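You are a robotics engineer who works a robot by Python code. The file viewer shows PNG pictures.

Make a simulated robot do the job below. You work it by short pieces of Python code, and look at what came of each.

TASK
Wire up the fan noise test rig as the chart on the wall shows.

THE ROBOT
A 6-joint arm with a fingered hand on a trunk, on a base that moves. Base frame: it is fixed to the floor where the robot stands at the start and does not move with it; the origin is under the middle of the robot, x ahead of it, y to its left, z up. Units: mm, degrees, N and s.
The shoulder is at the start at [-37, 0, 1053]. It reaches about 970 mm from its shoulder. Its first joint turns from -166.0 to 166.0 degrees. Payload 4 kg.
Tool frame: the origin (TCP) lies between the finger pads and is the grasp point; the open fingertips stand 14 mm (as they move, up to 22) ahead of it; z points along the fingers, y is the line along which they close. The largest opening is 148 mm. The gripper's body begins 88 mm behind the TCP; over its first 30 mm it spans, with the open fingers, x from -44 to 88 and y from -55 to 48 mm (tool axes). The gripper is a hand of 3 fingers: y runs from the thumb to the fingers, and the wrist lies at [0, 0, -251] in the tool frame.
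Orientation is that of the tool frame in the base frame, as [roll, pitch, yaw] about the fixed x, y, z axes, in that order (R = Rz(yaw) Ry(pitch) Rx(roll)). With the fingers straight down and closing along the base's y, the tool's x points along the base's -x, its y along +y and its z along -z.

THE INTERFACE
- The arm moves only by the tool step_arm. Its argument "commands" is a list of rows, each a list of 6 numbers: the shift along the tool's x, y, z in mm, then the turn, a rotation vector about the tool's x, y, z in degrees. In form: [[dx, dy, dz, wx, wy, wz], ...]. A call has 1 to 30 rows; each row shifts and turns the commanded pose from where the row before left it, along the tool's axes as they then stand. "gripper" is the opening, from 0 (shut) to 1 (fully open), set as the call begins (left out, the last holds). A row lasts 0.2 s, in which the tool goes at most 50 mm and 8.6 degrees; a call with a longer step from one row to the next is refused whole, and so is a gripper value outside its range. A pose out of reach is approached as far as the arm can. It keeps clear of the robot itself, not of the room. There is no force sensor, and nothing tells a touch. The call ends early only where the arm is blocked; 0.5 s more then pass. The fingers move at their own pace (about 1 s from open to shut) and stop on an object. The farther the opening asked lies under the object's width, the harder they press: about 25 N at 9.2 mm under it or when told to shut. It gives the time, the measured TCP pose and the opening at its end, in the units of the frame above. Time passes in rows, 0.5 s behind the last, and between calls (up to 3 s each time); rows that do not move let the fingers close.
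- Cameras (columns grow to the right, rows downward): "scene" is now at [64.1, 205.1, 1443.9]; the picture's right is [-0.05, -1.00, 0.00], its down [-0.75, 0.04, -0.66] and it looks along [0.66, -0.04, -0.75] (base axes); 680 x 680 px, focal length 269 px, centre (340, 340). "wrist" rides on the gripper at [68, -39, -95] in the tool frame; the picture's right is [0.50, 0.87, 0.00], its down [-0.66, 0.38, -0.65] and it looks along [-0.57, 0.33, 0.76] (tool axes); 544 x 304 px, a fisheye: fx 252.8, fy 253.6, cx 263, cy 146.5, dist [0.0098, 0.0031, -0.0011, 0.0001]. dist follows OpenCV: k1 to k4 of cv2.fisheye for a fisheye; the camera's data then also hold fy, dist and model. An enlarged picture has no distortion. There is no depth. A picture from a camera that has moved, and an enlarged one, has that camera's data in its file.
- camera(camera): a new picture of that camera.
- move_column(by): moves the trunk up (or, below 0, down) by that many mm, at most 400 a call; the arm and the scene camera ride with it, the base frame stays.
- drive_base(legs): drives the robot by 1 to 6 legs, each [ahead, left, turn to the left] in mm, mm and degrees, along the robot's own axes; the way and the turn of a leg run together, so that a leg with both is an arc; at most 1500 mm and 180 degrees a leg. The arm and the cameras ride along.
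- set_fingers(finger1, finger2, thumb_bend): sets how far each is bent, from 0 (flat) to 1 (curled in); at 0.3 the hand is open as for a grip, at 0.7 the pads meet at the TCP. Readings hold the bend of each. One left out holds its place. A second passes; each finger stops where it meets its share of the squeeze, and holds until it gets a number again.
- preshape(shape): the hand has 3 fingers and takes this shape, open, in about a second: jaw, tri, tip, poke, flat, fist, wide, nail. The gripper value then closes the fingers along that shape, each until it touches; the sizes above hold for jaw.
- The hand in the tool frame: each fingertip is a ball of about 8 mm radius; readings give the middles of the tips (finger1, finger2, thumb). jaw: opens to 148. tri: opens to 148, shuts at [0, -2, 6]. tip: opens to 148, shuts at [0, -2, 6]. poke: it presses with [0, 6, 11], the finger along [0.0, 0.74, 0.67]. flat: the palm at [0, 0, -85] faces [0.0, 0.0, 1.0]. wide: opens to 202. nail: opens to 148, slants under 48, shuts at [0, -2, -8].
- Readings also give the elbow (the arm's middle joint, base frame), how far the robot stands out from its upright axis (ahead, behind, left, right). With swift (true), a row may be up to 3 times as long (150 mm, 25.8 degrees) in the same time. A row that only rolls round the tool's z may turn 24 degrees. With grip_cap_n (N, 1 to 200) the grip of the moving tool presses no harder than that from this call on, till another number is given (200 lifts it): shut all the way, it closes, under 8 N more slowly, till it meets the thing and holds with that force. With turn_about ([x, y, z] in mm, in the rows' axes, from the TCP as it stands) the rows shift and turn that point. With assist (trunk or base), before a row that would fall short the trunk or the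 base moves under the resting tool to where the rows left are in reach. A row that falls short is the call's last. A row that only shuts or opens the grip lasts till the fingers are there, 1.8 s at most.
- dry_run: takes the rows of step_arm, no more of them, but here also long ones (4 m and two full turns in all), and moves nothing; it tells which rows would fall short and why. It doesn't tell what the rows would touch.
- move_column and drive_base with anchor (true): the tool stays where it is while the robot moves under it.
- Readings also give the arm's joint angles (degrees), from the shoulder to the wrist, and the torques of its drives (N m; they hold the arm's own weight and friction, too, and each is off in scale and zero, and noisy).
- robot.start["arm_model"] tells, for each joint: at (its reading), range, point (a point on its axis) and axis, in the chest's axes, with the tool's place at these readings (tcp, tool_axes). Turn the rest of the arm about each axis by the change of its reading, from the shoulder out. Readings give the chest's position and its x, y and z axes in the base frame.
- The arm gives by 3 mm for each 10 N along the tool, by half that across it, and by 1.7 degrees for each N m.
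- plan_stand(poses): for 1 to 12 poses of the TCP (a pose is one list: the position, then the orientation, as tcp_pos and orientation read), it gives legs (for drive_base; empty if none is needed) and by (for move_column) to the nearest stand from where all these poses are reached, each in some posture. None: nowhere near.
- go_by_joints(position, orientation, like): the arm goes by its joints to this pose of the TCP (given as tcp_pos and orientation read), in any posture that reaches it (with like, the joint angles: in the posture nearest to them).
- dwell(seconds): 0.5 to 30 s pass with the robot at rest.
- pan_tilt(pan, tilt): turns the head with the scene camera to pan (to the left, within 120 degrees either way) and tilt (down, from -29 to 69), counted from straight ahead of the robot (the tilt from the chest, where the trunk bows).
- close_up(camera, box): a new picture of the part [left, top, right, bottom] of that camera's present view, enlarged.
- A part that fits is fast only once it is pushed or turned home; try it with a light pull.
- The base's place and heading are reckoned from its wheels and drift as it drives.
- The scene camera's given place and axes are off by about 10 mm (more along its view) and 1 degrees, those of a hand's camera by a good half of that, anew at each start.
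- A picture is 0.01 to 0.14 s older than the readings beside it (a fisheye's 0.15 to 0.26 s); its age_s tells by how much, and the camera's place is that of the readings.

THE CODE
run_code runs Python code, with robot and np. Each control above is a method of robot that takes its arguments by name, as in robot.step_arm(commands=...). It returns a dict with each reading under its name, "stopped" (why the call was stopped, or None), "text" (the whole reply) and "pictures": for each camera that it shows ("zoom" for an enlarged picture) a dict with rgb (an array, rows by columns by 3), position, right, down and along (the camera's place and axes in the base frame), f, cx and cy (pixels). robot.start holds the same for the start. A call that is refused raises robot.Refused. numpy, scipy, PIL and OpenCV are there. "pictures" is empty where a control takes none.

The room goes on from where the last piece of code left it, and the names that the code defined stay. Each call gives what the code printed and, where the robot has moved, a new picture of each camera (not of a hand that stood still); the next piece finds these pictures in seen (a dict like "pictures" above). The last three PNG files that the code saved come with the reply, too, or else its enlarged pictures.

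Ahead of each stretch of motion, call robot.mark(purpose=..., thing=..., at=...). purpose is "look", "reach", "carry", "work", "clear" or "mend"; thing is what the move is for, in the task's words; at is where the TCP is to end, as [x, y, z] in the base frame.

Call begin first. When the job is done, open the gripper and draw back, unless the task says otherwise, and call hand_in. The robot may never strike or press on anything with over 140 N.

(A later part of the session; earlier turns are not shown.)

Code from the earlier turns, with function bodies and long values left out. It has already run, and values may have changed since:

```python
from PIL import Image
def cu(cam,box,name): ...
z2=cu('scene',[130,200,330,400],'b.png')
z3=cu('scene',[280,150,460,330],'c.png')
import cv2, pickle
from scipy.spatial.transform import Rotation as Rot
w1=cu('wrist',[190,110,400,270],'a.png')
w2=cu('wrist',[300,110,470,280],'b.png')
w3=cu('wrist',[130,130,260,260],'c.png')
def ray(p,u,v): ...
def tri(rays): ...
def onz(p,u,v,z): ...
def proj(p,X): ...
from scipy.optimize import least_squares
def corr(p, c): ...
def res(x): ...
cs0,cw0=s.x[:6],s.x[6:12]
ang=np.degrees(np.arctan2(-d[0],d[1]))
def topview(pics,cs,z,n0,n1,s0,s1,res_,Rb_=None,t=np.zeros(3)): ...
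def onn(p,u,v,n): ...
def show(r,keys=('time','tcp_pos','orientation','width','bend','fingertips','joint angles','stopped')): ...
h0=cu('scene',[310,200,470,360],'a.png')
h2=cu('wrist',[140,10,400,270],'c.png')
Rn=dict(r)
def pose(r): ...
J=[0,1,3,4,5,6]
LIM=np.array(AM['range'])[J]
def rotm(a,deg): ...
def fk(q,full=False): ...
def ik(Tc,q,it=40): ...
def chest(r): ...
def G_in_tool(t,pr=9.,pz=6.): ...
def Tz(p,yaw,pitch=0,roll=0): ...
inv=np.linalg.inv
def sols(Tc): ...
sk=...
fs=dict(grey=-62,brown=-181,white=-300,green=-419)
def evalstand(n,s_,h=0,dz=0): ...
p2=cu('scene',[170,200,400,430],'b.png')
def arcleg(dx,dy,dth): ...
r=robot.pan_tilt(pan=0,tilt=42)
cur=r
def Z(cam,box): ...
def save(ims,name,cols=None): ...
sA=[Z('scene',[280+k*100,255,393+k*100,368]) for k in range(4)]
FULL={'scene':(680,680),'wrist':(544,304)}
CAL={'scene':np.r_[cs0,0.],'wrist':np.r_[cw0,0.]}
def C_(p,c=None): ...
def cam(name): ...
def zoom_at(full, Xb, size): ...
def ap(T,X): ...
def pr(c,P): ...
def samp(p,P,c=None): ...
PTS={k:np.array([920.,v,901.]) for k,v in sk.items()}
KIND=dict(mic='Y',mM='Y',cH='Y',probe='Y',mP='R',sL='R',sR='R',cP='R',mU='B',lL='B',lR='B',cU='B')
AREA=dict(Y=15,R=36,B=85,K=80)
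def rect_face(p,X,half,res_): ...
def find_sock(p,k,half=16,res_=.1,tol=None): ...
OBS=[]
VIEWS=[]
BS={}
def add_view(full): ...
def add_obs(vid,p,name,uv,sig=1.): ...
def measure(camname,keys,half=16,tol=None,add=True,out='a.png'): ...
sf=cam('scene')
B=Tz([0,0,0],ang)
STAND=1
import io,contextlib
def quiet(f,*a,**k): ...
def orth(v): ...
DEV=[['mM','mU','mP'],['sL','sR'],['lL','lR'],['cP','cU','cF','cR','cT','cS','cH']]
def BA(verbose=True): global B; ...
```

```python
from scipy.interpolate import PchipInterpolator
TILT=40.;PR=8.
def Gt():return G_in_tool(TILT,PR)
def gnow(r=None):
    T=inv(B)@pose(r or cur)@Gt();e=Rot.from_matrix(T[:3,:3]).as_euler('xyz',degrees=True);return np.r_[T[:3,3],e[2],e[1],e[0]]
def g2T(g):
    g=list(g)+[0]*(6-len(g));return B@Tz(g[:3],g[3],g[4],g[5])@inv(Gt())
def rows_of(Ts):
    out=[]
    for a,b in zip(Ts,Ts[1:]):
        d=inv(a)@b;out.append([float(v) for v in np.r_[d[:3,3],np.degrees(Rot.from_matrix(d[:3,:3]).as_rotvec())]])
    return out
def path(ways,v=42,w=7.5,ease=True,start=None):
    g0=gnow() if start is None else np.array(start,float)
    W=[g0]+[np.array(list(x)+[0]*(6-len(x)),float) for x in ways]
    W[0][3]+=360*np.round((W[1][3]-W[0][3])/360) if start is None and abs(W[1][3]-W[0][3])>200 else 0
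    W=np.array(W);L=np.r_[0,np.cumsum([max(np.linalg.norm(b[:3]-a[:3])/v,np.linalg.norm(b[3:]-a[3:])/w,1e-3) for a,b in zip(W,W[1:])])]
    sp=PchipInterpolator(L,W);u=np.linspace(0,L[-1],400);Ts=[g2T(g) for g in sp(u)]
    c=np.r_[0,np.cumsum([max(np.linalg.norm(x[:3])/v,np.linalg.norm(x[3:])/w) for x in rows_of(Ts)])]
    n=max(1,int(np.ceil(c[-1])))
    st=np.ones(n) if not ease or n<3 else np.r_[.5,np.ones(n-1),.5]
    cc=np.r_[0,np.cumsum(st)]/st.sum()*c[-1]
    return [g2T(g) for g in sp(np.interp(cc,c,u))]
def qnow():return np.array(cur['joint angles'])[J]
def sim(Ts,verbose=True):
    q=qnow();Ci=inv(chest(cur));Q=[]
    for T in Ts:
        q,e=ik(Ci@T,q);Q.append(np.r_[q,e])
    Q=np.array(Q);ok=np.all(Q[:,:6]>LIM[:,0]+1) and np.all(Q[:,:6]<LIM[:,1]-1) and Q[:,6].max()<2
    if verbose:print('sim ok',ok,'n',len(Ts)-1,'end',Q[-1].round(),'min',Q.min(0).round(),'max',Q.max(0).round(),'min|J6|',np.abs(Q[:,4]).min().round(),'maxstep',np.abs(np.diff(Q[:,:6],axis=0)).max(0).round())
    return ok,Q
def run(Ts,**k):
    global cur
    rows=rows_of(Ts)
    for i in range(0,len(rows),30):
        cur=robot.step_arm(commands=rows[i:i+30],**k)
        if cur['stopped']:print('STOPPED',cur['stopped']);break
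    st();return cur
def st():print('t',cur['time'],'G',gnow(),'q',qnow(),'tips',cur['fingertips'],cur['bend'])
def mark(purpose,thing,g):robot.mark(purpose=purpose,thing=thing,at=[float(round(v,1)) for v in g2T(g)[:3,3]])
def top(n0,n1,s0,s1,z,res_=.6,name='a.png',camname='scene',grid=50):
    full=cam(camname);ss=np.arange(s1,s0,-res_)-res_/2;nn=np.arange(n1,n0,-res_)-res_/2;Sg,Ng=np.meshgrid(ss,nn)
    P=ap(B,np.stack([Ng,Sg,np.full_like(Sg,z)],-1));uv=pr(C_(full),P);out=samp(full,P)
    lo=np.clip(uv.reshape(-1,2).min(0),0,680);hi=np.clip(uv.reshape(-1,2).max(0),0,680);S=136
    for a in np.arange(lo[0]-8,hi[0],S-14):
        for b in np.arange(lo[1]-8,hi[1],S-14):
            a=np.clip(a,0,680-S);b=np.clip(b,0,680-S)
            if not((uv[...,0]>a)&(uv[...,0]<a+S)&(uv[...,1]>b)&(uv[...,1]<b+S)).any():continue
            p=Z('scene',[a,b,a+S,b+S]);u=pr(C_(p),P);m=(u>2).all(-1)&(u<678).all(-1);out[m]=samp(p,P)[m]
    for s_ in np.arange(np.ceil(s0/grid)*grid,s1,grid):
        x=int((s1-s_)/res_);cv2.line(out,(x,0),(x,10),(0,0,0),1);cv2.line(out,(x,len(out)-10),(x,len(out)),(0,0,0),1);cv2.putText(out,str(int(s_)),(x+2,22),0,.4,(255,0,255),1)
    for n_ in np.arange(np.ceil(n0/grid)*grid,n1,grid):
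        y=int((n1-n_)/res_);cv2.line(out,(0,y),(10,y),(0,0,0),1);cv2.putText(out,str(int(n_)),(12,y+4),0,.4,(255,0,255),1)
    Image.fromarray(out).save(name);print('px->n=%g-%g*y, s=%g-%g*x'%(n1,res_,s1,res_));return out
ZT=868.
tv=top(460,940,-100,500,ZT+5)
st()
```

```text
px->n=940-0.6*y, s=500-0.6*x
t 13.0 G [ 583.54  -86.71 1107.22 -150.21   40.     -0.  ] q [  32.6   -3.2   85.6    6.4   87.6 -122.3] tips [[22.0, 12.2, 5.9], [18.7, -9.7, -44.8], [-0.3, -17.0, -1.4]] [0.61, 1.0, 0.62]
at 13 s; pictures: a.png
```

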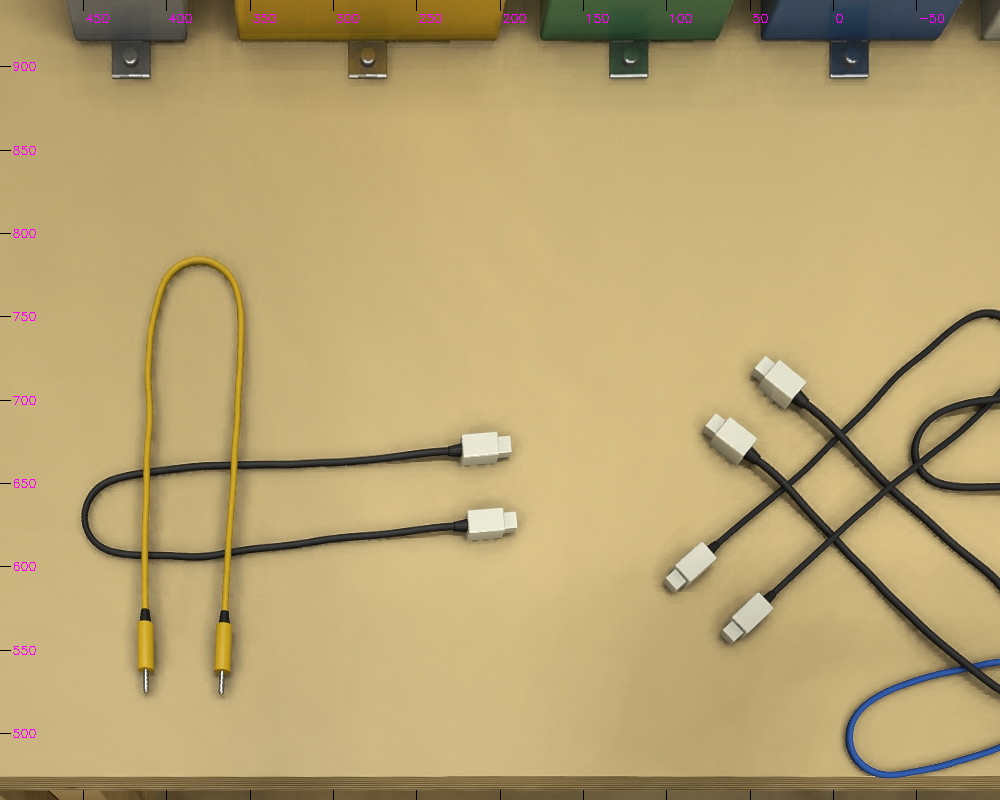

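```python
g=gnow();g[3]%=360
Ts=path([[557,412,ZT+120,180,0,0]],start=g);ok,Q=sim(Ts)
if ok:
    mark('reach','yellow cable, first plug',[557,412,ZT+8,180])
    cur=robot.preshape(shape='jaw')
    run(Ts,gripper=0.15)
    wj=Z('wrist',[170,0,400,230])
    save(wj,'a.png')
```

```text
sim ok True n 14 end [-33.  28.  69.  15. 106. -26.   0.] min [ -33.   -6.   69.   -5.   87. -122.    0.] max [ 33.  28.  93.  15. 106. -26.   0.] min|J6| 87.0 maxstep [ 8.  5.  5.  4.  2. 10.]
t 17.2 G [557.72 412.36 987.42 179.75   0.31  -0.04] q [-33.   28.2  68.8  15.4 106.3 -25.9] tips [[15.8, 8.8, 5.5], [-16.2, 10.1, 6.2], [-0.5, -20.5, 6.0]] [0.64, 0.64, 0.64]
at 17 s; pictures: scene, wrist, a.png
```

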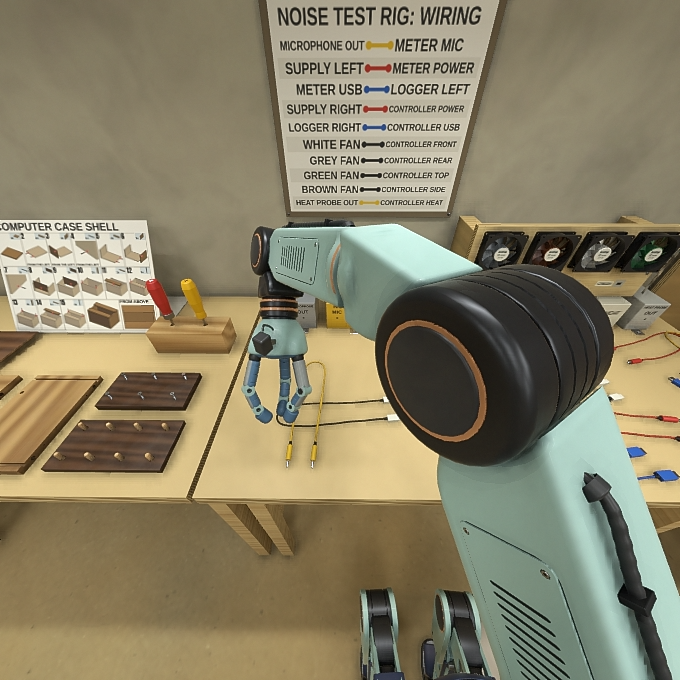

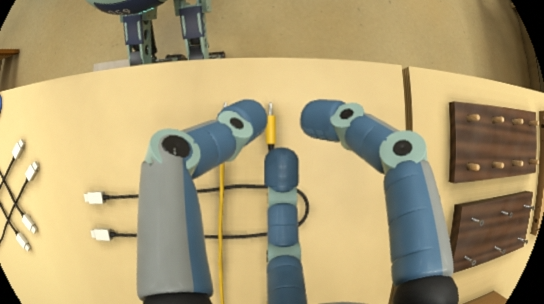

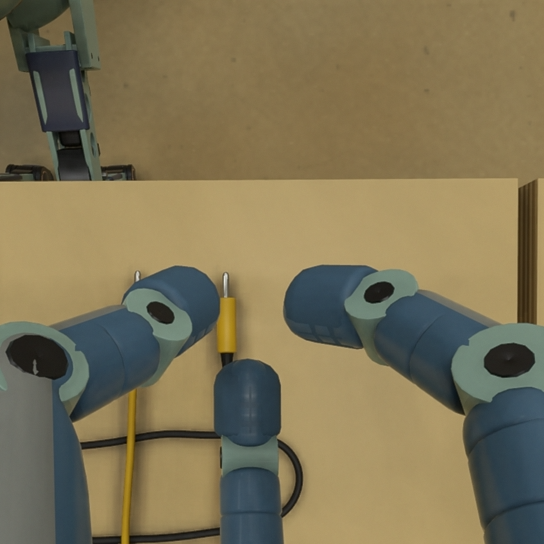

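```python
def tipsB(r=None):
    r=r or cur;return ap(pose(r),np.array(r['fingertips']))
def draw_tips(p,im=None,r=None):
    im=p['rgb'].copy() if im is None else im;c=C_(p)
    for X in tipsB(r):
        uv=pr(c,X);rad=8*c['f']/((X-c['position'])@c['along'])
        cv2.circle(im,tuple(int(v*16) for v in uv-.5),int(rad*16),(0,255,0),1,cv2.LINE_AA,4);print(uv,rad)
    return im
tw=Z('wrist',[220,70,350,200]);ts=Z('scene',[225,365,338,478])
save([cv2.resize(draw_tips(tw),None,fx=1.5,fy=1.5),],'a.png');save(draw_tips(ts),'b.png')
print(cur['text'])
```

```text
[303.17 204.59] 61.71533227660378
[186.72 361.32] 53.800354575507676
[ 44.3  200.23] 61.818619080469205
[275.63 307.44] 30.123847074020823
[354.84 277.57] 28.266808881143007
[401.25 311.34] 30.182713839042435
time: 17.2
tcp_pos: [386.9, 577.0, 986.8]
orientation: [-157.5, -33.6, 162.5]
width: 21.2
shape: jaw
bend: [0.64, 0.64, 0.64]
fingertips: [[15.8, 8.8, 5.5], [-16.2, 10.1, 6.2], [-0.5, -20.5, 6.0]]
joint angles: [-33.0, 28.2, 0.0, 68.8, 15.4, 106.3, -25.9]
joint torques: [-1.67, -20.37, 0.18, -6.52, 0.5, 0.49, 0.02]
elbow: [334.0, 356.7, 1243.6]
joints allow a turn about the tool's z of: [190.0, -140.0]
trunk travel left (down, up): [-124.0, 192.0]
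robot x, y, heading: [179.7, 181.8, 19.0]
stands out: [552.0, 317.0, 361.0, 260.0]
chest position: [120.0, 161.0, 981.5]
chest axes: [[0.924, 0.3225, -0.2056], [-0.3295, 0.9442, 0.0], [0.1941, 0.0677, 0.9786]]
head pan, tilt: [0.0, 42.0]
at 17 s; pictures: a.png, b.png
```

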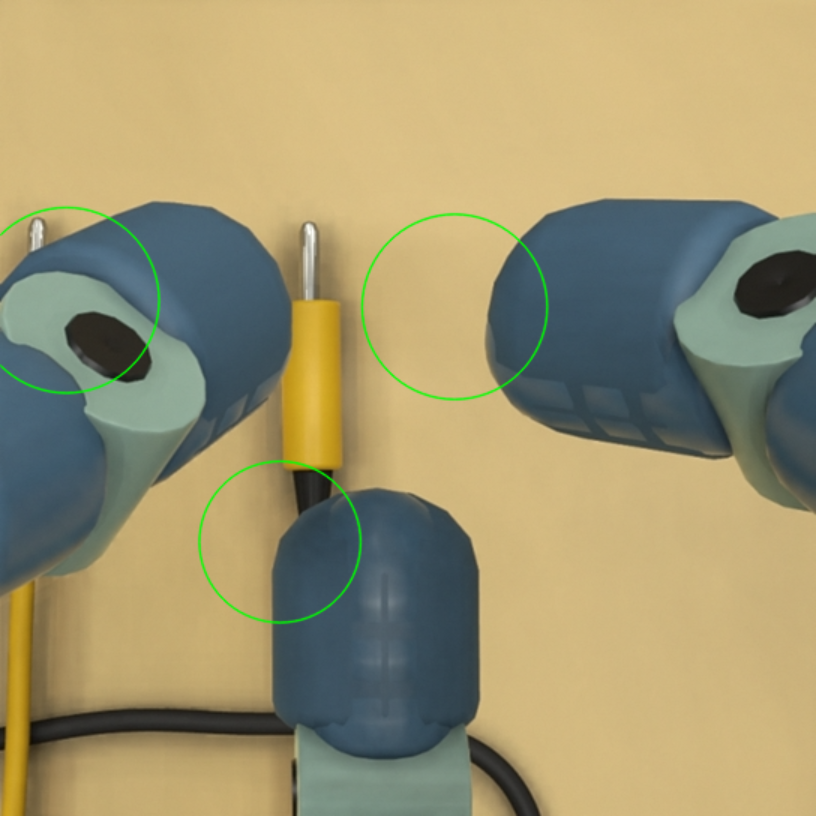

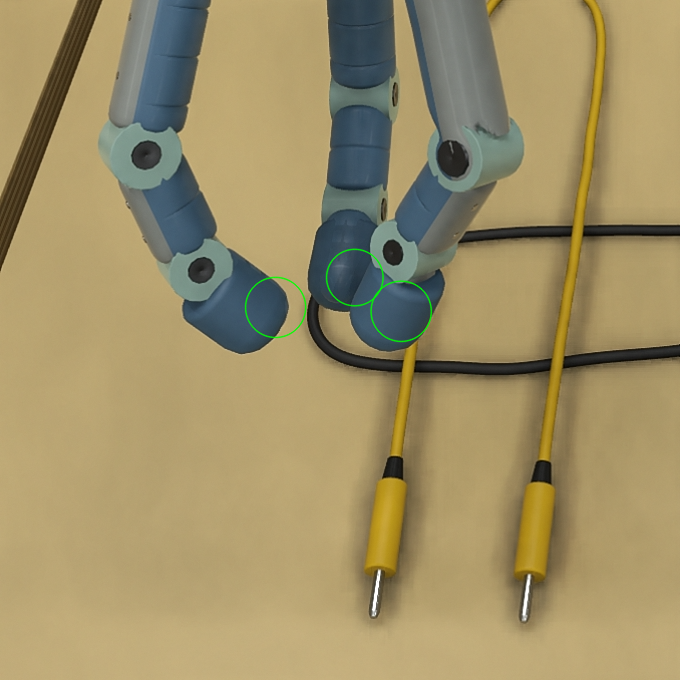

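```python
DIM=dict(Y=dict(L=28.,W=9.,H=9.,Lp=14.,Wp=3.5,Hp=3.5),R=dict(L=28.,W=12.,H=12.,Lp=9.,Wp=5.5,Hp=5.5),
         B=dict(L=28.,W=18.,H=10.,Lp=9.,Wp=12.,Hp=4.5),K=dict(L=20.,W=14.,H=10.,Lp=8.,Wp=10.,Hp=5.))
def hit_box(o,P,lo,hi):
    d=P-o;d=np.where(np.abs(d)<1e-9,1e-9,d);t1=(np.array(lo)-o)/d;t2=(np.array(hi)-o)/d
    a=np.minimum(t1,t2).max(1);b=np.maximum(t1,t2).min(1);return (a<b)&(a<1-.15/np.linalg.norm(d,axis=1))
def hit_cyl(o,P,x0,x1,r):
    d=P-o;A=(d[:,1:]**2).sum(1);Bq=d[:,1:]@o[1:];D=Bq**2-A*(o[1:]@o[1:]-r*r);s=np.sqrt(np.maximum(D,0))
    dx=np.where(np.abs(d[:,0])<1e-9,1e-9,d[:,0]);u1=(x0-o[0])/dx;u2=(x1-o[0])/dx
    a=np.maximum((-Bq-s)/A,np.minimum(u1,u2));b=np.minimum((-Bq+s)/A,np.maximum(u1,u2));return (D>0)&(a<b)&(a<1-.15/np.linalg.norm(d,axis=1))
def edges(kind,D,o):
    # returns points, tangents, flags(visible), part ; fixed count
    L,W,H,Lp,Wp,Hp=[D[k] for k in('L','W','H','Lp','Wp','Hp')];P=[];Tn=[];V=[];part=[]
    if kind in 'YR':
        a0=np.arctan2(o[2],o[1]);rho=np.hypot(o[1],o[2])
        for pi,(x0,x1,r,n) in enumerate(((-L+1,-1,W/2,16),(1,Lp-Wp/2-.3,Wp/2,8))):
            for sg in(1,-1):
                a=a0+sg*np.arccos(min(1,r/rho))
                for x in np.linspace(x0,x1,n):P.append([x,r*np.cos(a),r*np.sin(a)]);Tn.append([1,0,0]);V.append(True);part.append(pi)
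        for x,sg in((0,1),(-L,-1)):
            face=(o[0]-x)*sg>0
            for da in np.radians(np.linspace(-55,55,11)):
                a=a0+da;P.append([x,W/2*np.cos(a),W/2*np.sin(a)]);Tn.append([0,-np.sin(a),np.cos(a)]);V.append((not face) or abs(o[0]-x)/rho>.12);part.append(0)
                a+=np.pi;P.append([x,W/2*np.cos(a),W/2*np.sin(a)]);Tn.append([0,-np.sin(a),np.cos(a)]);V.append(face and abs(o[0]-x)/rho>.12);part.append(0)
        c=np.array([Lp-Wp/2,0,0]);v=(o-c)/np.linalg.norm(o-c);e1=np.array([1.,0,0])-v[0]*v;e1/=np.linalg.norm(e1);e2=np.cross(v,e1)
        for a in np.radians(np.linspace(-70,70,7)):P.append(c+Wp/2*(np.cos(a)*e1+np.sin(a)*e2));Tn.append(-np.sin(a)*e1+np.cos(a)*e2);V.append(True);part.append(1)
        P=np.array(P);V=np.array(V)&~hit_cyl(o,P,-L+.1,-.1,W/2-.15)&~hit_cyl(o,P,-L-12,-L,3.6)
        V&=~(hit_cyl(o,P,0,Lp,Wp/2+.4)&(np.array(part)==0))
    else:
        for pi,(lo,hi,n) in enumerate((([-L,-W/2,-H/2],[0,W/2,H/2],10),([0,-Wp/2,-Hp/2],[Lp,Wp/2,Hp/2],6))):
            bb=np.array([lo,hi])
            for ax in range(3):
                a,b=[k for k in range(3) if k!=ax]
                for i in(0,1):
                    for j in(0,1):
                        fa=(o[a]-bb[i,a])*(2*i-1);fb=(o[b]-bb[j,b])*(2*j-1);dd=np.linalg.norm(o)
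                        vis=(fa>0 or fb>0) and not(pi==1 and a==0 and i==0)
                        for x in np.linspace(lo[ax]+.9,hi[ax]-.9,n if ax<2 else 4):
                            p=np.zeros(3);p[ax]=x;p[a]=bb[i,a];p[b]=bb[j,b];P.append(p);Tn.append(np.eye(3)[ax]);V.append(vis);part.append(pi)
        P=np.array(P);V=np.array(V)&~hit_box(o,P,[-L+.05,-W/2+.05,-H/2+.05],[-.05,W/2-.05,H/2-.05])&~hit_cyl(o,P,-L-12,-L,3.8)
        V&=~(hit_box(o,P,[0,-Wp/2-.3,-Hp/2-.3],[Lp+.3,Wp/2+.3,Hp/2+.3])&(np.array(part)==0))
    return P,np.array(Tn,float),V,np.array(part)
def feat(p):
    if 'F' not in p:
        im=cv2.GaussianBlur(p['rgb'].astype('f4'),(0,0),1.);s=im.sum(2)+24
        p['F']=np.dstack([np.log(s)*.45,2.2*(im[...,0]+8)/s,2.2*(im[...,2]+8)/s]).astype('f4')
        hsv=cv2.cvtColor(im.astype('u1'),cv2.COLOR_RGB2HSV);h,sa,va=[hsv[...,i].astype(int) for i in range(3)]
        p['fing']=cv2.morphologyEx((((h>88)&(h<108)&(sa>55)&(sa<150)&(va>25))|((h>45)&(h<=88)&(sa>25)&(sa<85))).astype('u1'),cv2.MORPH_OPEN,np.ones((7,7)))
    return p['F']
def g2M(g):return Tz(g[:3],g[3],g[4],g[5])
def fit_plug(kind,views,g0,sig,D=None,free=(),wins=(2.,1.2,.7,.45),parts=(0,1),out='a.png',maskf=True,crop=26,verbose=True):
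    # views: list of (picture, frame->base); g: x,y,z,yaw,pitch,roll of the body's front centre
    D=dict(D or DIM[kind]);g0=np.array(g0,float);x=np.r_[g0,[D[k] for k in free]];xp=x.copy();sg=np.r_[sig,[2.]*len(free)]
    cams=[C_(p) for p,_ in views]
    def model(x,i):
        d=dict(D);d.update(zip(free,x[6:]));T=views[i][1]@g2M(x[:6]);o=ap(inv(T),cams[i]['position'])
        P,Tn,V,part=edges(kind,d,o);uv=pr(cams[i],ap(T,P));t=pr(cams[i],ap(T,P+.1*Tn))-uv;tl=np.linalg.norm(t,axis=1);t/=tl[:,None]+1e-9
        sc=cams[i]['f']/((T[:3,3]-cams[i]['position'])@cams[i]['along'])
        return uv,np.c_[-t[:,1],t[:,0]],V&np.isin(part,parts)&(tl>.03*sc),sc
    for w in wins:
        M=[]
        for i,(p,_) in enumerate(views):
            F=feat(p);uv,nr,V,sc=model(x,i);ww=max(w*sc,2.5);k=np.arange(-ww-1,ww+1.01,.5);S=(uv[:,None]+k[None,:,None]*nr[:,None]-.5).astype('f4')
            f=cv2.remap(F,S[...,0],S[...,1],cv2.INTER_LINEAR,borderMode=cv2.BORDER_REPLICATE);gm=np.linalg.norm(f[:,4:]-f[:,:-4],axis=2)/2;kk=k[2:-2]
            pk=np.zeros_like(gm,bool);pk[:,1:-1]=(gm[:,1:-1]>=gm[:,2:])&(gm[:,1:-1]>=gm[:,:-2])
            sco=np.where(pk,np.sqrt(gm)*np.exp(-.5*(kk/ww)**2),0);j=np.clip(sco.argmax(1),1,len(kk)-2);ii=np.arange(len(j))
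            a,b,c=gm[ii,j-1],gm[ii,j],gm[ii,j+1];off=kk[j]+.25*np.clip((a-c)/(a-2*b+c-1e-9),-1,1);e=uv+off[:,None]*nr
            H_,W_=F.shape[:2];ok=V&(sco.max(1)>0)&(b>.006)&(e>3).all(1)&(e[:,0]<W_-3)&(e[:,1]<H_-3)
            if maskf:
                fm=cv2.dilate(p['fing'],np.ones((int(sc*.8)*2+1,)*2));ei=np.clip(e.astype(int),0,[W_-1,H_-1]);ok&=fm[ei[:,1],ei[:,0]]==0
            M.append((ok,e,nr,sc))
        def f_(x):
            r=[((model(x,i)[0]-e)*nr).sum(1)[ok]/np.hypot(.5,.06*sc) for i,(ok,e,nr,sc) in enumerate(M)]
            return np.concatenate(r)
        for _ in range(4):
            r=f_(x);Jm=np.array([(f_(x+.01*d)-r)/.01 for d in np.eye(len(x))]).T;wt=1/(1+(r/max(1.2,w*3))**2)
            A=(Jm.T*wt)@Jm/4+np.diag(1/sg**2);x=x-np.linalg.solve(A,(Jm.T*wt)@r/4+(x-xp)/sg**2)
    r=f_(x);sd=np.sqrt(np.diag(inv(A)));ims=[]
    for i,(p,T) in enumerate(views):
        uv,nr,V,sc=model(x,i);ok,e=M[i][:2];c=pr(cams[i],ap(T@g2M(x[:6]),[-8,0,0]));z=600/(2*crop*sc);Mx=np.array([[z,0,300-z*(c[0]-.5)],[0,z,300-z*(c[1]-.5)]])
        im=cv2.warpAffine(p['rgb'],Mx,(600,600),flags=cv2.INTER_CUBIC)
        for a,v,k_,b in zip(uv,V,ok,e):
            if v:cv2.circle(im,tuple(int(t) for t in ((a-c)*z+300)*16),22,(0,255,0) if k_ and np.linalg.norm(a-b)<max(1,.2*sc) else (255,0,255),-1,cv2.LINE_AA,4)
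        ims.append(im)
    if out:save(ims,out,cols=min(3,len(ims)))
    D.update(zip(free,x[6:]))
    if verbose:print(kind,'g',x[:6],'sd',sd[:6],'n',len(r),'med',np.median(np.abs(r)).round(2),{k:round(D[k],2) for k in free})
    return x[:6],D,ims
g1,D,_=fit_plug('Y',[(ts,B)],[539,412.4,ZT+4.5,180,0,0],[5,5,.01,5,.01,.01],free=('L','W','Lp','Wp'),out='a.png')
g2,D,_=fit_plug('Y',[(tw,B)],[539,416,ZT+4.5,180,0,0],[5,5,.01,5,.01,.01],free=('L','W','Lp','Wp'),out='b.png',wins=(3,2,1.2,.7,.45))
```

```text
Y g [537.94 412.59 872.5  180.37   0.     0.  ] sd [0.11 0.05 0.01 0.23 0.01 0.01] n 85 med 0.57 {'L': np.float64(27.91), 'W': np.float64(9.54), 'Lp': np.float64(13.12), 'Wp': np.float64(1.38)}
Y g [538.7  417.05 872.5  180.12  -0.     0.  ] sd [0.19 0.18 0.01 0.5  0.01 0.01] n 24 med 0.3 {'L': np.float64(28.0), 'W': np.float64(8.99), 'Lp': np.float64(14.0), 'Wp': np.float64(4.33)}
at 17 s; pictures: a.png, b.png
```

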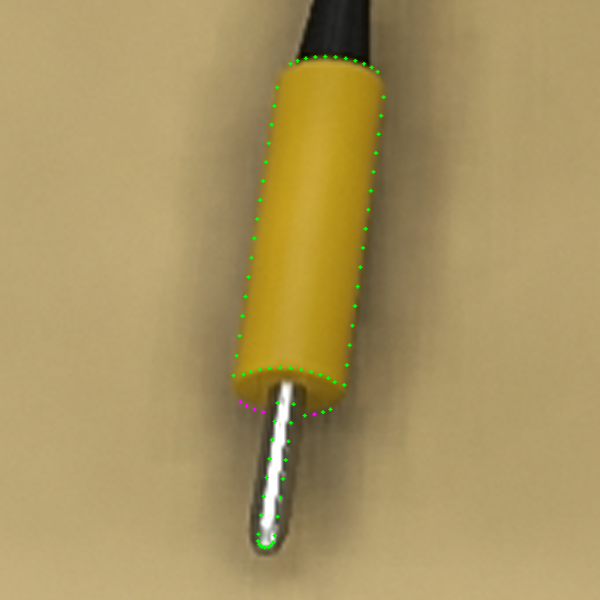

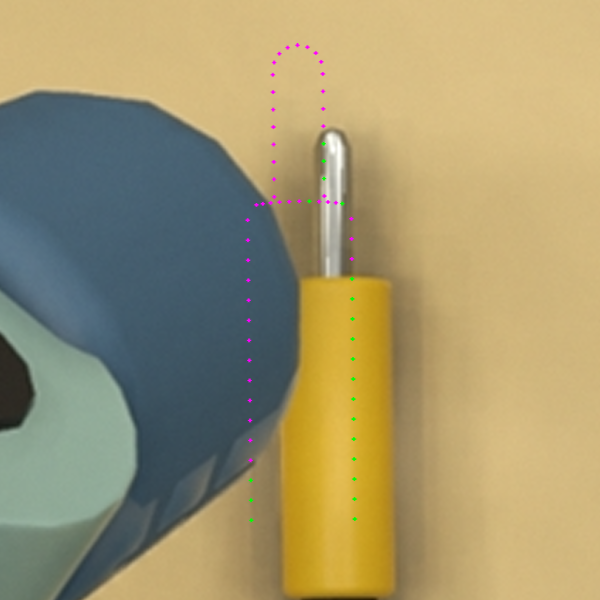

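```python
def coarse(kind,p,T,g,rng=10,yaws=(0,),D=None):
    D=D or DIM[kind];c=C_(p);F=feat(p);best=None
    sc=c['f']/((ap(T,g[:3])-c['position'])@c['along']);Fb=cv2.GaussianBlur(F,(0,0),max(.6,.25*sc));gx=cv2.Sobel(Fb,-1,1,0);gy=cv2.Sobel(Fb,-1,0,1)
    fm=cv2.dilate(p['fing'],np.ones((int(sc*.6)*2+1,)*2))>0;gx[fm]=0;gy[fm]=0
    d=np.arange(-rng,rng+.01,.5);dx,dy=[a.ravel() for a in np.meshgrid(d,d)]
    for yw in yaws:
        g1=np.array(g,float);ctr=ap(g2M(g1),[-D['L']/2,0,0]);g1[3]+=yw;g1[:3]+=ctr-ap(g2M(g1),[-D['L']/2,0,0])
        M=T@g2M(g1);P,Tn,V,part=edges(kind,D,ap(inv(M),c['position']));V&=(part==0)|(kind=='K');P=ap(M,P[V]);Tn=Tn[V]@M[:3,:3].T
        t=pr(c,P+.1*Tn)-pr(c,P);t/=np.linalg.norm(t,axis=1)[:,None]+1e-9
        uv=pr(c,P[None]+(dx[:,None]*T[:3,0]+dy[:,None]*T[:3,1])[:,None]).astype('f4')-.5
        a=cv2.remap(gx,uv[...,0],uv[...,1],1);b=cv2.remap(gy,uv[...,0],uv[...,1],1)
        s_=np.sqrt(np.linalg.norm(-a*t[None,:,1:]+b*t[None,:,:1],axis=2)).mean(1);i=s_.argmax()
        if best is None or s_[i]>best[0]:best=(s_[i],g1+[dx[i],dy[i],0,0,0,0])
    return best[1]
DIM['Y'].update(L=28.,W=9.5,H=9.5)
def plug_obs(full,vid,kind,g,name,rng=12,size=None,out=None):
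    Xc=ap(g2M(g),[-DIM[kind]['L']/2,0,0]);dist=np.linalg.norm(ap(B,Xc)-full['position'])
    p=zoom_at(full,ap(B,Xc),size or max(113 if full['cam']=='scene' else 90,80*253/dist))
    if p is None:return None,None
    g1=coarse(kind,p,B,g,rng,(-4,0,4))
    g1,_,ims=fit_plug(kind,[(p,B)],g1,[3,3,.01,3,.01,.01],wins=(1,.6,.45),parts=(0,) if kind!='K' else (0,1),out=out)
    Xc=ap(g2M(g1),[-DIM[kind]['L']/2,0,0])
    if vid is not None:
        PTS.setdefault(name,Xc);add_obs(vid,p,name,pr(C_(p),ap(B,Xc)),2.5)
    return g1,ims[0]
tp=dict(Y1a=('Y',[538,412.5,ZT+4.75,180,0,0]),K1a=('K',[671,201,ZT+5,-88,0,0]),K1b=('K',[626,198,ZT+5,-87,0,0]),K2a=('K',[715,39,ZT+5,52,0,0]),K3a=('K',[594,92,ZT+5,135,0,0]))
ims=[]
fs_=cam('scene');fw_=cam('wrist');vs=add_view(fs_);vw=add_view(fw_)
for k in('Y1a',):ims.append(plug_obs(fs_,vs,*tp[k],k)[1])
for k in('Y1a','K1a','K1b'):ims.append(plug_obs(fw_,vw,*tp[k],k)[1])
save(ims,'a.png',cols=2)
```

```text
Y g [537.74 412.49 872.75 180.62   0.    -0.  ] sd [0.08 0.11 0.01 0.39 0.01 0.01] n 60 med 0.39 {}
Y g [544.54 419.93 872.75 180.34  -0.     0.  ] sd [0.07 0.1  0.01 0.32 0.01 0.01] n 36 med 0.39 {}
K g [676.03 214.35 873.   -85.17  -0.    -0.  ] sd [0.09 0.12 0.01 0.42 0.01 0.01] n 65 med 1.57 {}
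K g [631.82 211.04 873.   -84.49   0.    -0.  ] sd [0.08 0.12 0.01 0.4  0.01 0.01] n 61 med 1.62 {}
at 17 s; pictures: a.png
```

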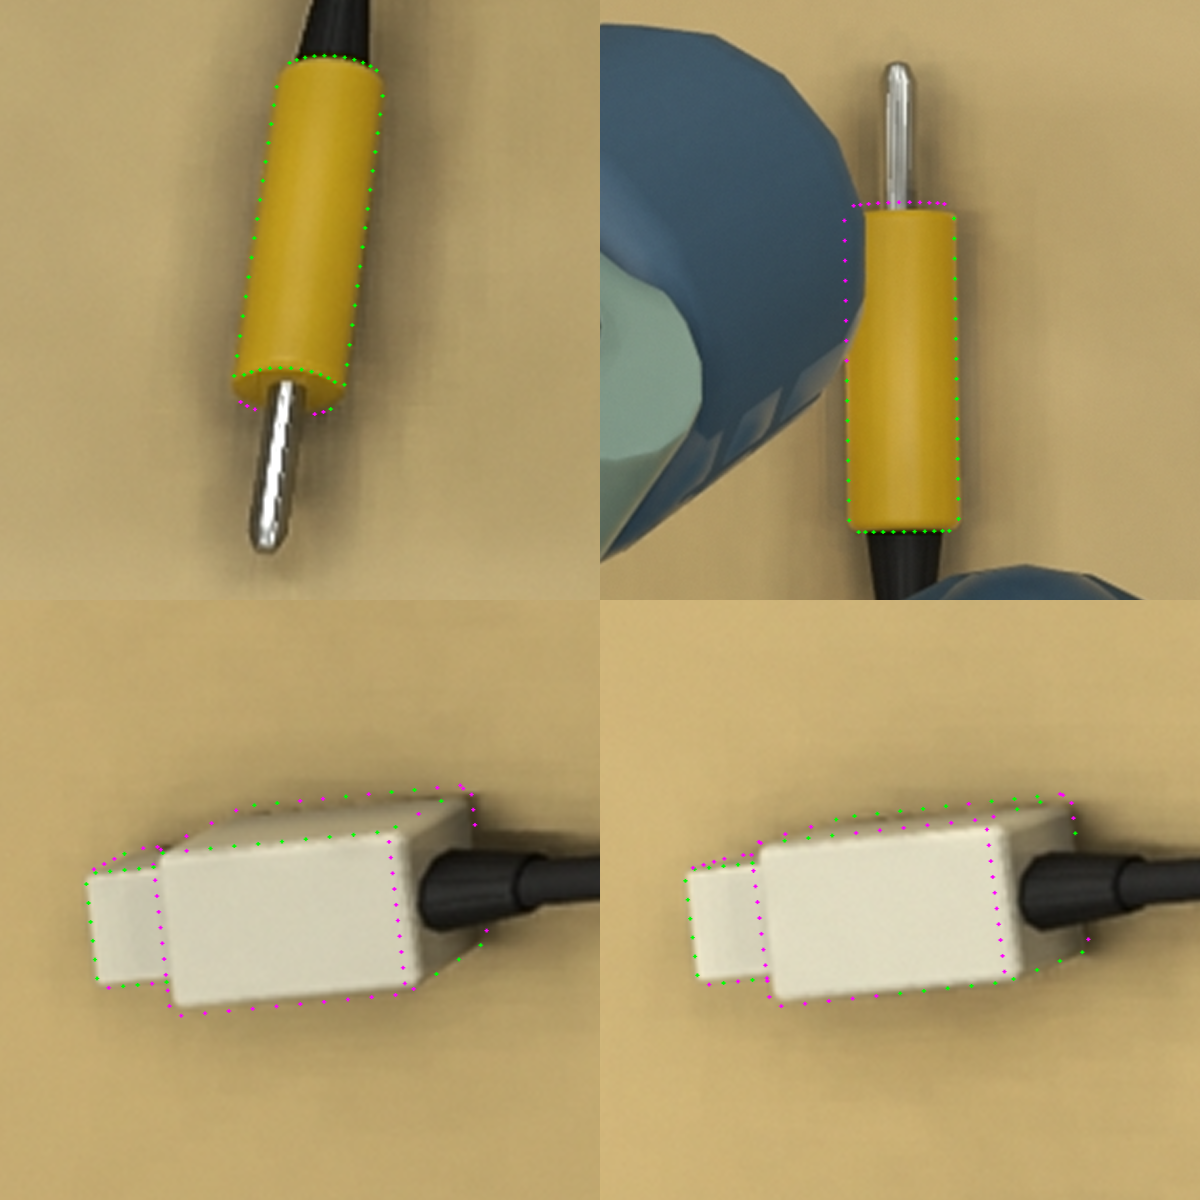

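```python
TOBS=[]
def tip_obs(vid,p,uvs,sig=.7):
    for X,uv in zip(tipsB(),uvs):
        if uv is not None:TOBS.append(dict(v=vid,X=X,R=pose(cur)[:3,:3],xy=np.array([(uv[0]-p['cx'])/p['f'],(uv[1]-p['cy'])/p['f']]),sig=sig))
tip_obs(vw,tw,np.array([(580,315),(376,575),(199,310)])/1.5);tip_obs(vs,ts,[(258,320),(338,280),(383,318)])
HOFF=np.zeros(3)
def BA(verbose=True):
    global B,HOFF
    pn=[k for k in PTS if any(o['name']==k for o in OBS)];st=sorted(BS)
    Rv=np.array([orth(v) for v in VIEWS]);Pv=np.array([v['position'] for v in VIEWS]);isw=np.array([v['cam']=='wrist' for v in VIEWS]);sv=np.array([st.index(v['stand']) for v in VIEWS])
    ov=np.array([o['v'] for o in OBS]);op=np.array([pn.index(o['name']) for o in OBS]);no=len(OBS)
    av=np.r_[ov,[o['v'] for o in TOBS]];oxy=np.array([o['xy'] for o in OBS+TOBS]);osg=np.array([o['sig'] for o in OBS]+[o['sig']/.07 for o in TOBS])
    TX=np.array([o['X'] for o in TOBS]);TR=np.array([o['R'] for o in TOBS])
    low=[i for i,k in enumerate(pn) if k in sk];fan=[i for i,k in enumerate(pn) if k in fs];oth=[i for i,k in enumerate(pn) if k not in fs and k not in sk];Pp=np.array([PTS[k] for k in pn])
    def un(x):
        a=17;b=a+4*len(st);c=b+3*len(pn);return x[:14].reshape(2,7),x[a:b].reshape(-1,4),x[b:c].reshape(-1,3),x[c:].reshape(-1,6)
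    def f(x,raw=False):
        cal,bs,P,vn=un(x);c=cal[isw.astype(int)]
        R=Rv@Rot.from_rotvec(np.radians(c[:,3:6]+vn[:,3:])).as_matrix();O=Pv+np.einsum('nij,nj->ni',Rv,c[:,:3])+vn[:,:3]
        b=bs[sv[ov]];th=np.radians(b[:,3]);p=P[op]
        X=np.r_[np.c_[np.cos(th)*p[:,0]-np.sin(th)*p[:,1],np.sin(th)*p[:,0]+np.cos(th)*p[:,1],p[:,2]]+b[:,:3],TX+TR@x[14:17]]
        q=np.einsum('nji,nj->ni',R[av],X-O[av]);e=(q[:,:2]/q[:,2:]*(1+c[av,6:7]/100)-oxy)
        dist=np.linalg.norm(q,axis=1)[:,None];e=e*q[:,2:]**2/dist
        if raw:return e
        sg=np.hypot(.06,dist*2e-4);sg[no:]=.07
        r=[(e/(osg[:,None]*sg)).ravel(),cal[0]/[10,10,15,1,1,1,.2],cal[1]/[6,6,9,.6,.6,.6,.2],x[14:17]/1.,(vn/[.3,.3,.3,.07,.07,.07]).ravel(),
           (P[low,0]-920)/.15,(P[low,2]-P[low,2].mean())/.1,(P[fan,0]-P[fan,0].mean())/.1,(P[fan,2]-P[fan,2].mean())/.1,[(P[pn.index('lL'),1]-13)/.01],bs[:,2]/.5,(P[oth]-Pp[oth]).ravel()/100]
        for d in DEV:r.append([(P[pn.index(a),1]-P[pn.index(b_),1]-(P[pn.index('cP'),1]-P[pn.index('cH'),1])/6)/.1 for a,b_ in zip(d,d[1:])])
        return np.concatenate(r)
    x0=np.r_[CAL['scene'],CAL['wrist'],HOFF,np.ravel([BS[k] for k in st]),Pp.ravel(),np.ravel([v.get('n',np.zeros(6)) for v in VIEWS])]
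    s=least_squares(f,x0,loss='soft_l1',f_scale=2.,max_nfev=60,x_scale='jac')
    cal,bs,P,vn=un(s.x);CAL['scene'],CAL['wrist']=cal[0].copy(),cal[1].copy();HOFF=s.x[14:17].copy()
    for k,b in zip(st,bs):BS[k]=b.copy()
    for k,p in zip(pn,P):PTS[k]=p.copy()
    for v,n in zip(VIEWS,vn):v['n']=n.copy()
    B=Tz(BS[STAND][:3],BS[STAND][3]);e=f(s.x,True)
    if verbose:
        sd=np.sqrt(np.diag(np.linalg.pinv(s.jac.T@s.jac)))
        print('scene',cal[0],sd[:7]);print('wrist',cal[1],sd[7:14]);print('hoff',HOFF,'B',bs[st.index(STAND)],sd[17+4*st.index(STAND):][:4]);i=np.abs(e[:no]).max(1).argmax()
        print('rms',np.sqrt((e[:no]**2).mean()).round(3),'max',e[i],OBS[i]['name'],OBS[i]['v'],'tips',np.abs(e[no:]).max().round(2),'vn',np.sqrt((vn**2).mean(0)),'last',vn[-1],'zsock',P[low,2].mean().round(2))
    return s
OBS[:]=[o for o in OBS if o['name'] not in('K1a','K1b')]
s=BA();print(PTS['Y1a'],PTS['cP']-PTS['cH'])
```

```text
scene [ 8.78  7.47  8.05 -0.31 -0.71 -0.49 -0.02] [1.49 1.82 2.76 0.13 0.15 0.14 0.19]
wrist [-11.65  -1.01  -6.64  -0.15   0.22   0.39   0.01] [1.18 1.23 2.71 0.14 0.13 0.17 0.17]
hoff [ 0.35  0.21 -0.04] B [ 1.68 -4.89  0.05 19.57] [1.71 2.08 0.47 0.2 ]
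rms 0.039 max [-0.07  0.14] white 2 tips 1.48 vn [0.01 0.04 0.01 0.01 0.03 0.02] last [ 0.02 -0.02 -0.01  0.   -0.   -0.  ] zsock 899.94
[546.77 417.   867.15] [ -0.   299.59   0.01]
at 17 s; pictures: none, as the robot has not moved
```

```python
ZT=862.4;PR=7.5
def fingers(a=None,b=None,c=None):
    global cur
    k={n:float(v) for n,v in(('finger1',a),('thumb_bend',b),('finger2',c)) if v is not None}
    cur=robot.set_fingers(**k);st();print('tips in G',ap(inv(Gt()),np.array(cur['fingertips'])).round(1).tolist())
mark('reach','yellow cable, first plug',[551,417,ZT+8,180])
fingers(.62,.63,1.)
Ts=path([[551,417,ZT+38,180.4,0,0]],v=35);ok,Q=sim(Ts)
run(Ts)
fw_=cam('wrist');vw=add_view(fw_)
g1,im=plug_obs(fw_,vw,'Y',[532.8,417,ZT+4.75,180.4,0,0],'Y1a',rng=6,size=110,out='a.png')
s=BA();print(PTS['Y1a'])
tw=Z('wrist',[220,60,350,190]);save(cv2.resize(draw_tips(tw),None,fx=1.5,fy=1.5),'b.png')
```

```text
t 18.5 G [548.4  419.   986.94 179.83   0.2   -0.22] q [-32.9  28.2  68.8  15.4 106.3 -26. ] tips [[19.3, 11.6, 6.0], [16.4, -9.5, -23.6], [0.3, -21.0, 6.6]] [0.62, 0.89, 0.63]
tips in G [[2.6, -19.7, 2.2], [-10.3, 0.0, 30.0], [2.9, 18.0, 1.6]]
sim ok True n 4 end [-32.  33.  75.  14.  96. -30.   0.] min [-33.  28.  69.  14.  96. -30.   0.] max [-32.  33.  75.  16. 106. -26.   0.] min|J6| 96.0 maxstep [0. 2. 2. 0. 3. 1.]
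t 20.0 G [ 549.81  418.09  900.21 -179.57   -0.25    0.37] q [-31.9  33.2  74.8  14.1  96.8 -29.9] tips [[19.3, 11.6, 6.0], [18.5, -9.8, -44.1], [-0.3, -14.0, -0.9]] [0.62, 1.0, 0.64]
Y g [532.6  414.98 867.15 180.61   0.     0.  ] sd [0.05 0.08 0.01 0.3  0.01 0.01] n 42 med 0.9 {}
scene [ 8.41  7.28  7.13 -0.29 -0.62 -0.42  0.  ] [1.49 1.82 2.73 0.13 0.14 0.14 0.18]
wrist [-10.63  -0.86  -8.03  -0.13   0.13   0.48  -0.01] [1.14 1.22 2.68 0.13 0.13 0.16 0.17]
hoff [ 0.45  0.22 -0.2 ] B [-0.07 -4.24  0.06 19.46] [1.63 2.08 0.47 0.19]
rms 0.044 max [-0.14 -0.01] Y1a 6 tips 1.58 vn [0.05 0.22 0.02 0.01 0.05 0.02] last [-0.09  0.42  0.02 -0.    0.06  0.01] zsock 901.35
[547.33 416.56 867.59]
[423.16 250.04] 61.40075074901945
[336.01 487.44] 93.87473552861188
[178.55 310.61] 62.640790874566086
at 20 s; pictures: scene, wrist, a.png, b.png
```

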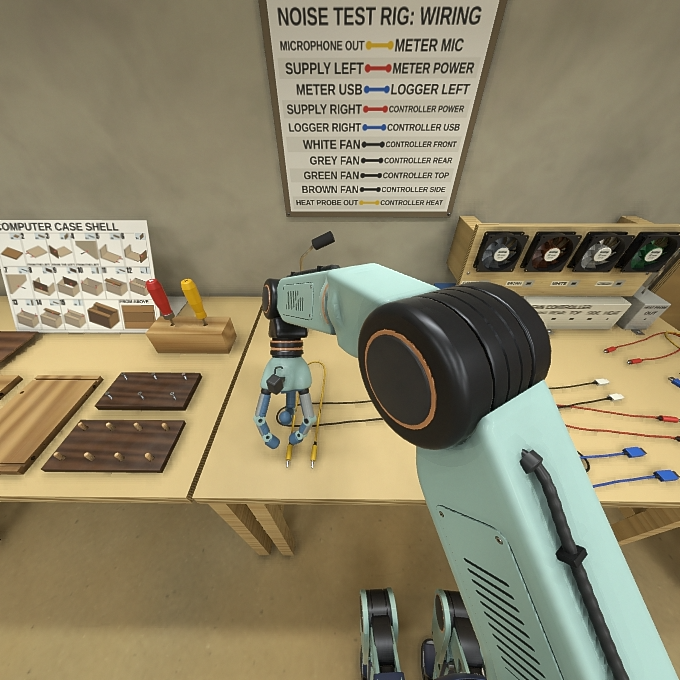

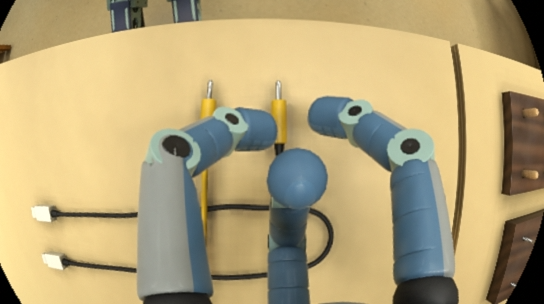

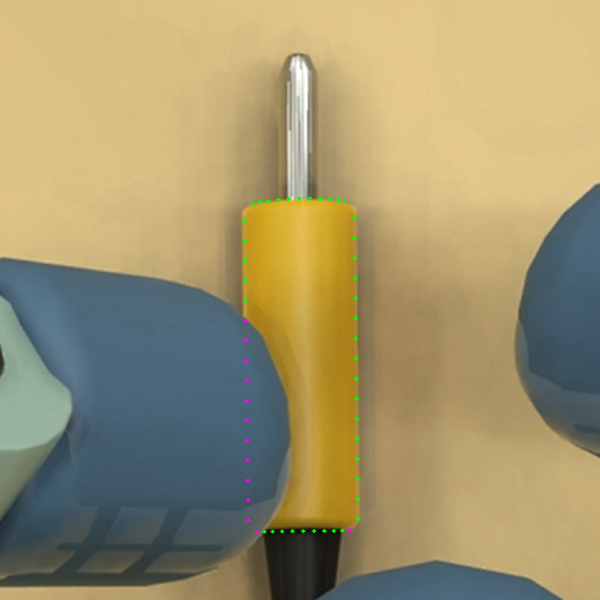

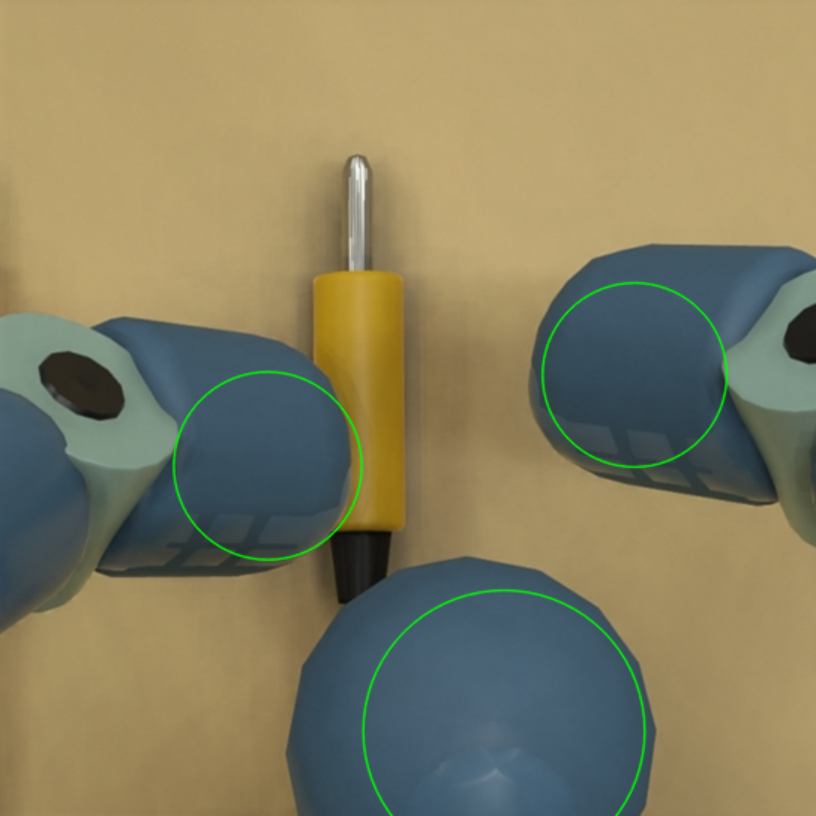

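```python
cur=robot.step_arm(commands=[[0]*6],gripper=0.085);st()
fingers(.615,None,1.)
cur=robot.dwell(seconds=.5);st()
tw=Z('wrist',[220,60,350,190]);save(cv2.resize(draw_tips(tw),None,fx=1.5,fy=1.5),'b.png')
```

```text
t 22.7 G [ 550.46  417.76  900.02 -179.6    -0.3     0.44] q [-31.9  33.2  74.8  14.1  96.8 -29.9] tips [[6.4, 1.7, 2.0], [-6.8, 1.6, 2.1], [-0.8, -9.7, 2.5]] [0.72, 0.72, 0.66]
t 24.0 G [ 550.46  417.76  900.02 -179.6    -0.3     0.44] q [-31.9  33.2  74.8  14.1  96.8 -29.9] tips [[21.1, 11.4, 6.2], [18.0, -11.6, -25.9], [-0.3, -13.8, 5.6]] [0.61, 0.9, 0.67]
tips in G [[4.0, -20.4, 3.1], [-9.9, 1.0, 33.4], [-0.9, 12.1, -0.2]]
t 24.5 G [ 550.37  417.8   900.02 -179.6    -0.3     0.44] q [-31.9  33.2  74.8  14.1  96.8 -29.9] tips [[21.1, 11.4, 6.2], [19.0, -11.3, -35.1], [-0.3, -13.8, 5.6]] [0.61, 0.95, 0.67]
[430.66 238.82] 61.84867422724028
[312.74 405.35] 87.58890582877224
[179.39 280.9 ] 60.26455410343633
at 24 s; pictures: scene, wrist, b.png
```

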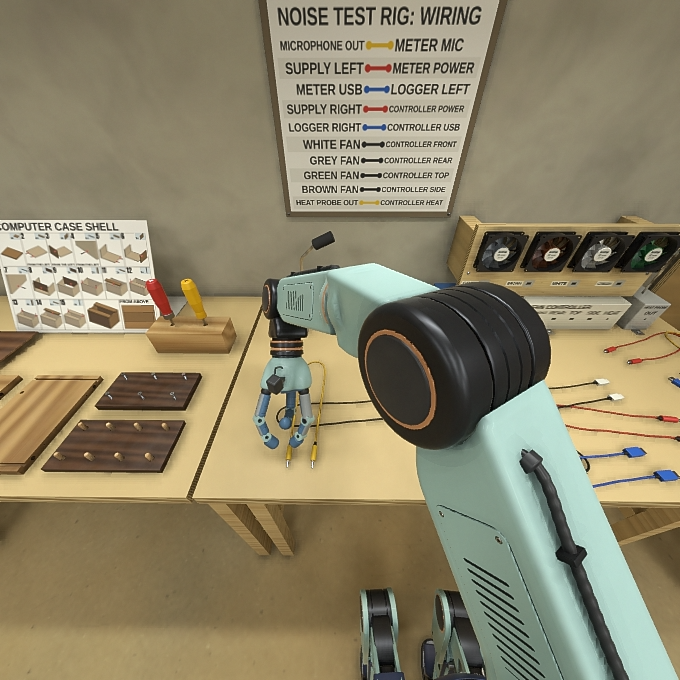

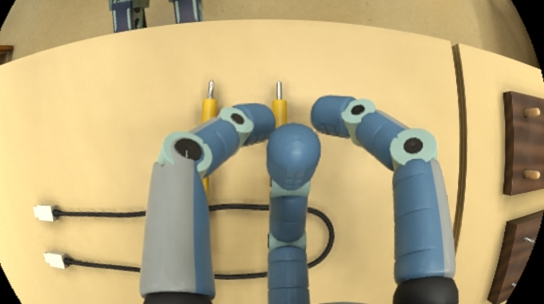

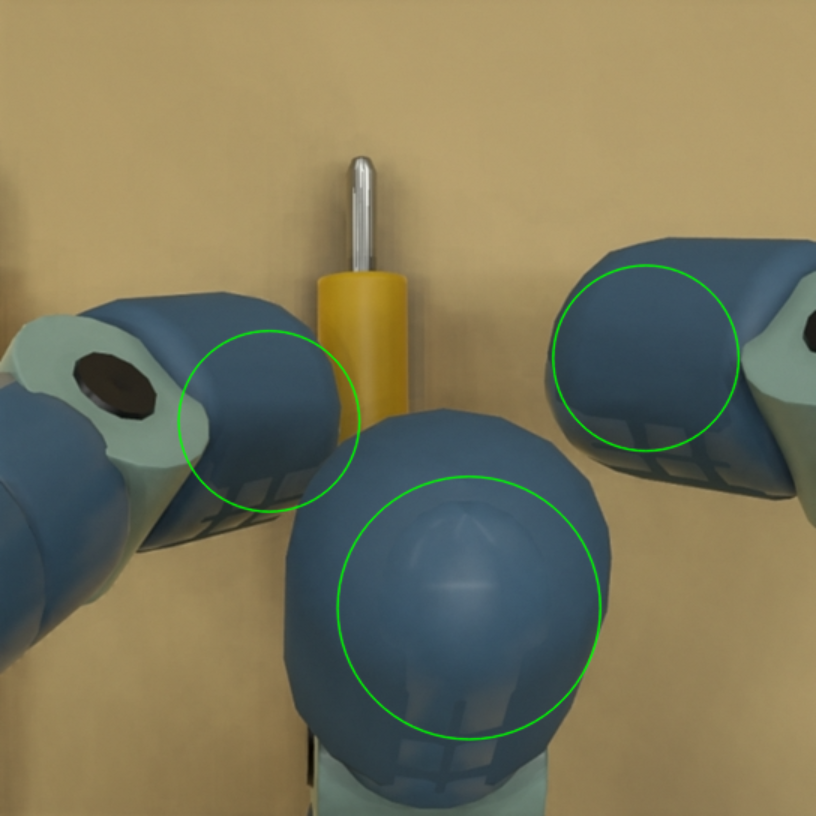

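```python
ws=dict(robot.start['pictures']['wrist']);ws['cam']='wrist';h0['cam']='scene';h2['cam']='wrist'
c=C_(ws);im=cv2.resize(ws['rgb'],None,fx=3,fy=3,interpolation=cv2.INTER_CUBIC)
for X in tipsB(robot.start):
    uv=proj(c,X);rad=8*253/np.linalg.norm(X-c['position']);print(uv*3)
    cv2.circle(im,tuple(int(v*16) for v in (uv+.5)*3-.5),int(rad*3*16),(0,255,0),1,cv2.LINE_AA,4)
save(im[:760],'a.png')
save(cv2.resize(draw_tips(h0,r=robot.start)[380:680,50:470],None,fx=2.5,fy=2.5),'b.png')
save(cv2.resize(draw_tips(h2,r=Rn)[170:420,100:480],None,fx=2.5,fy=2.5),'c.png')
```

```text
[1272.48  225.97]
[839.7  659.18]
[423.73 216.  ]
[322.88 625.64] 20.328008888411816
[100.21 485.03] 16.932257053436715
[389.38 461.32] 16.35791808853373
[365.33 270.79] 28.779257570248287
[292.28 353.93] 24.41625337623888
[230.33 273.12] 28.9883984255764
at 24 s; pictures: a.png, b.png, c.png
```

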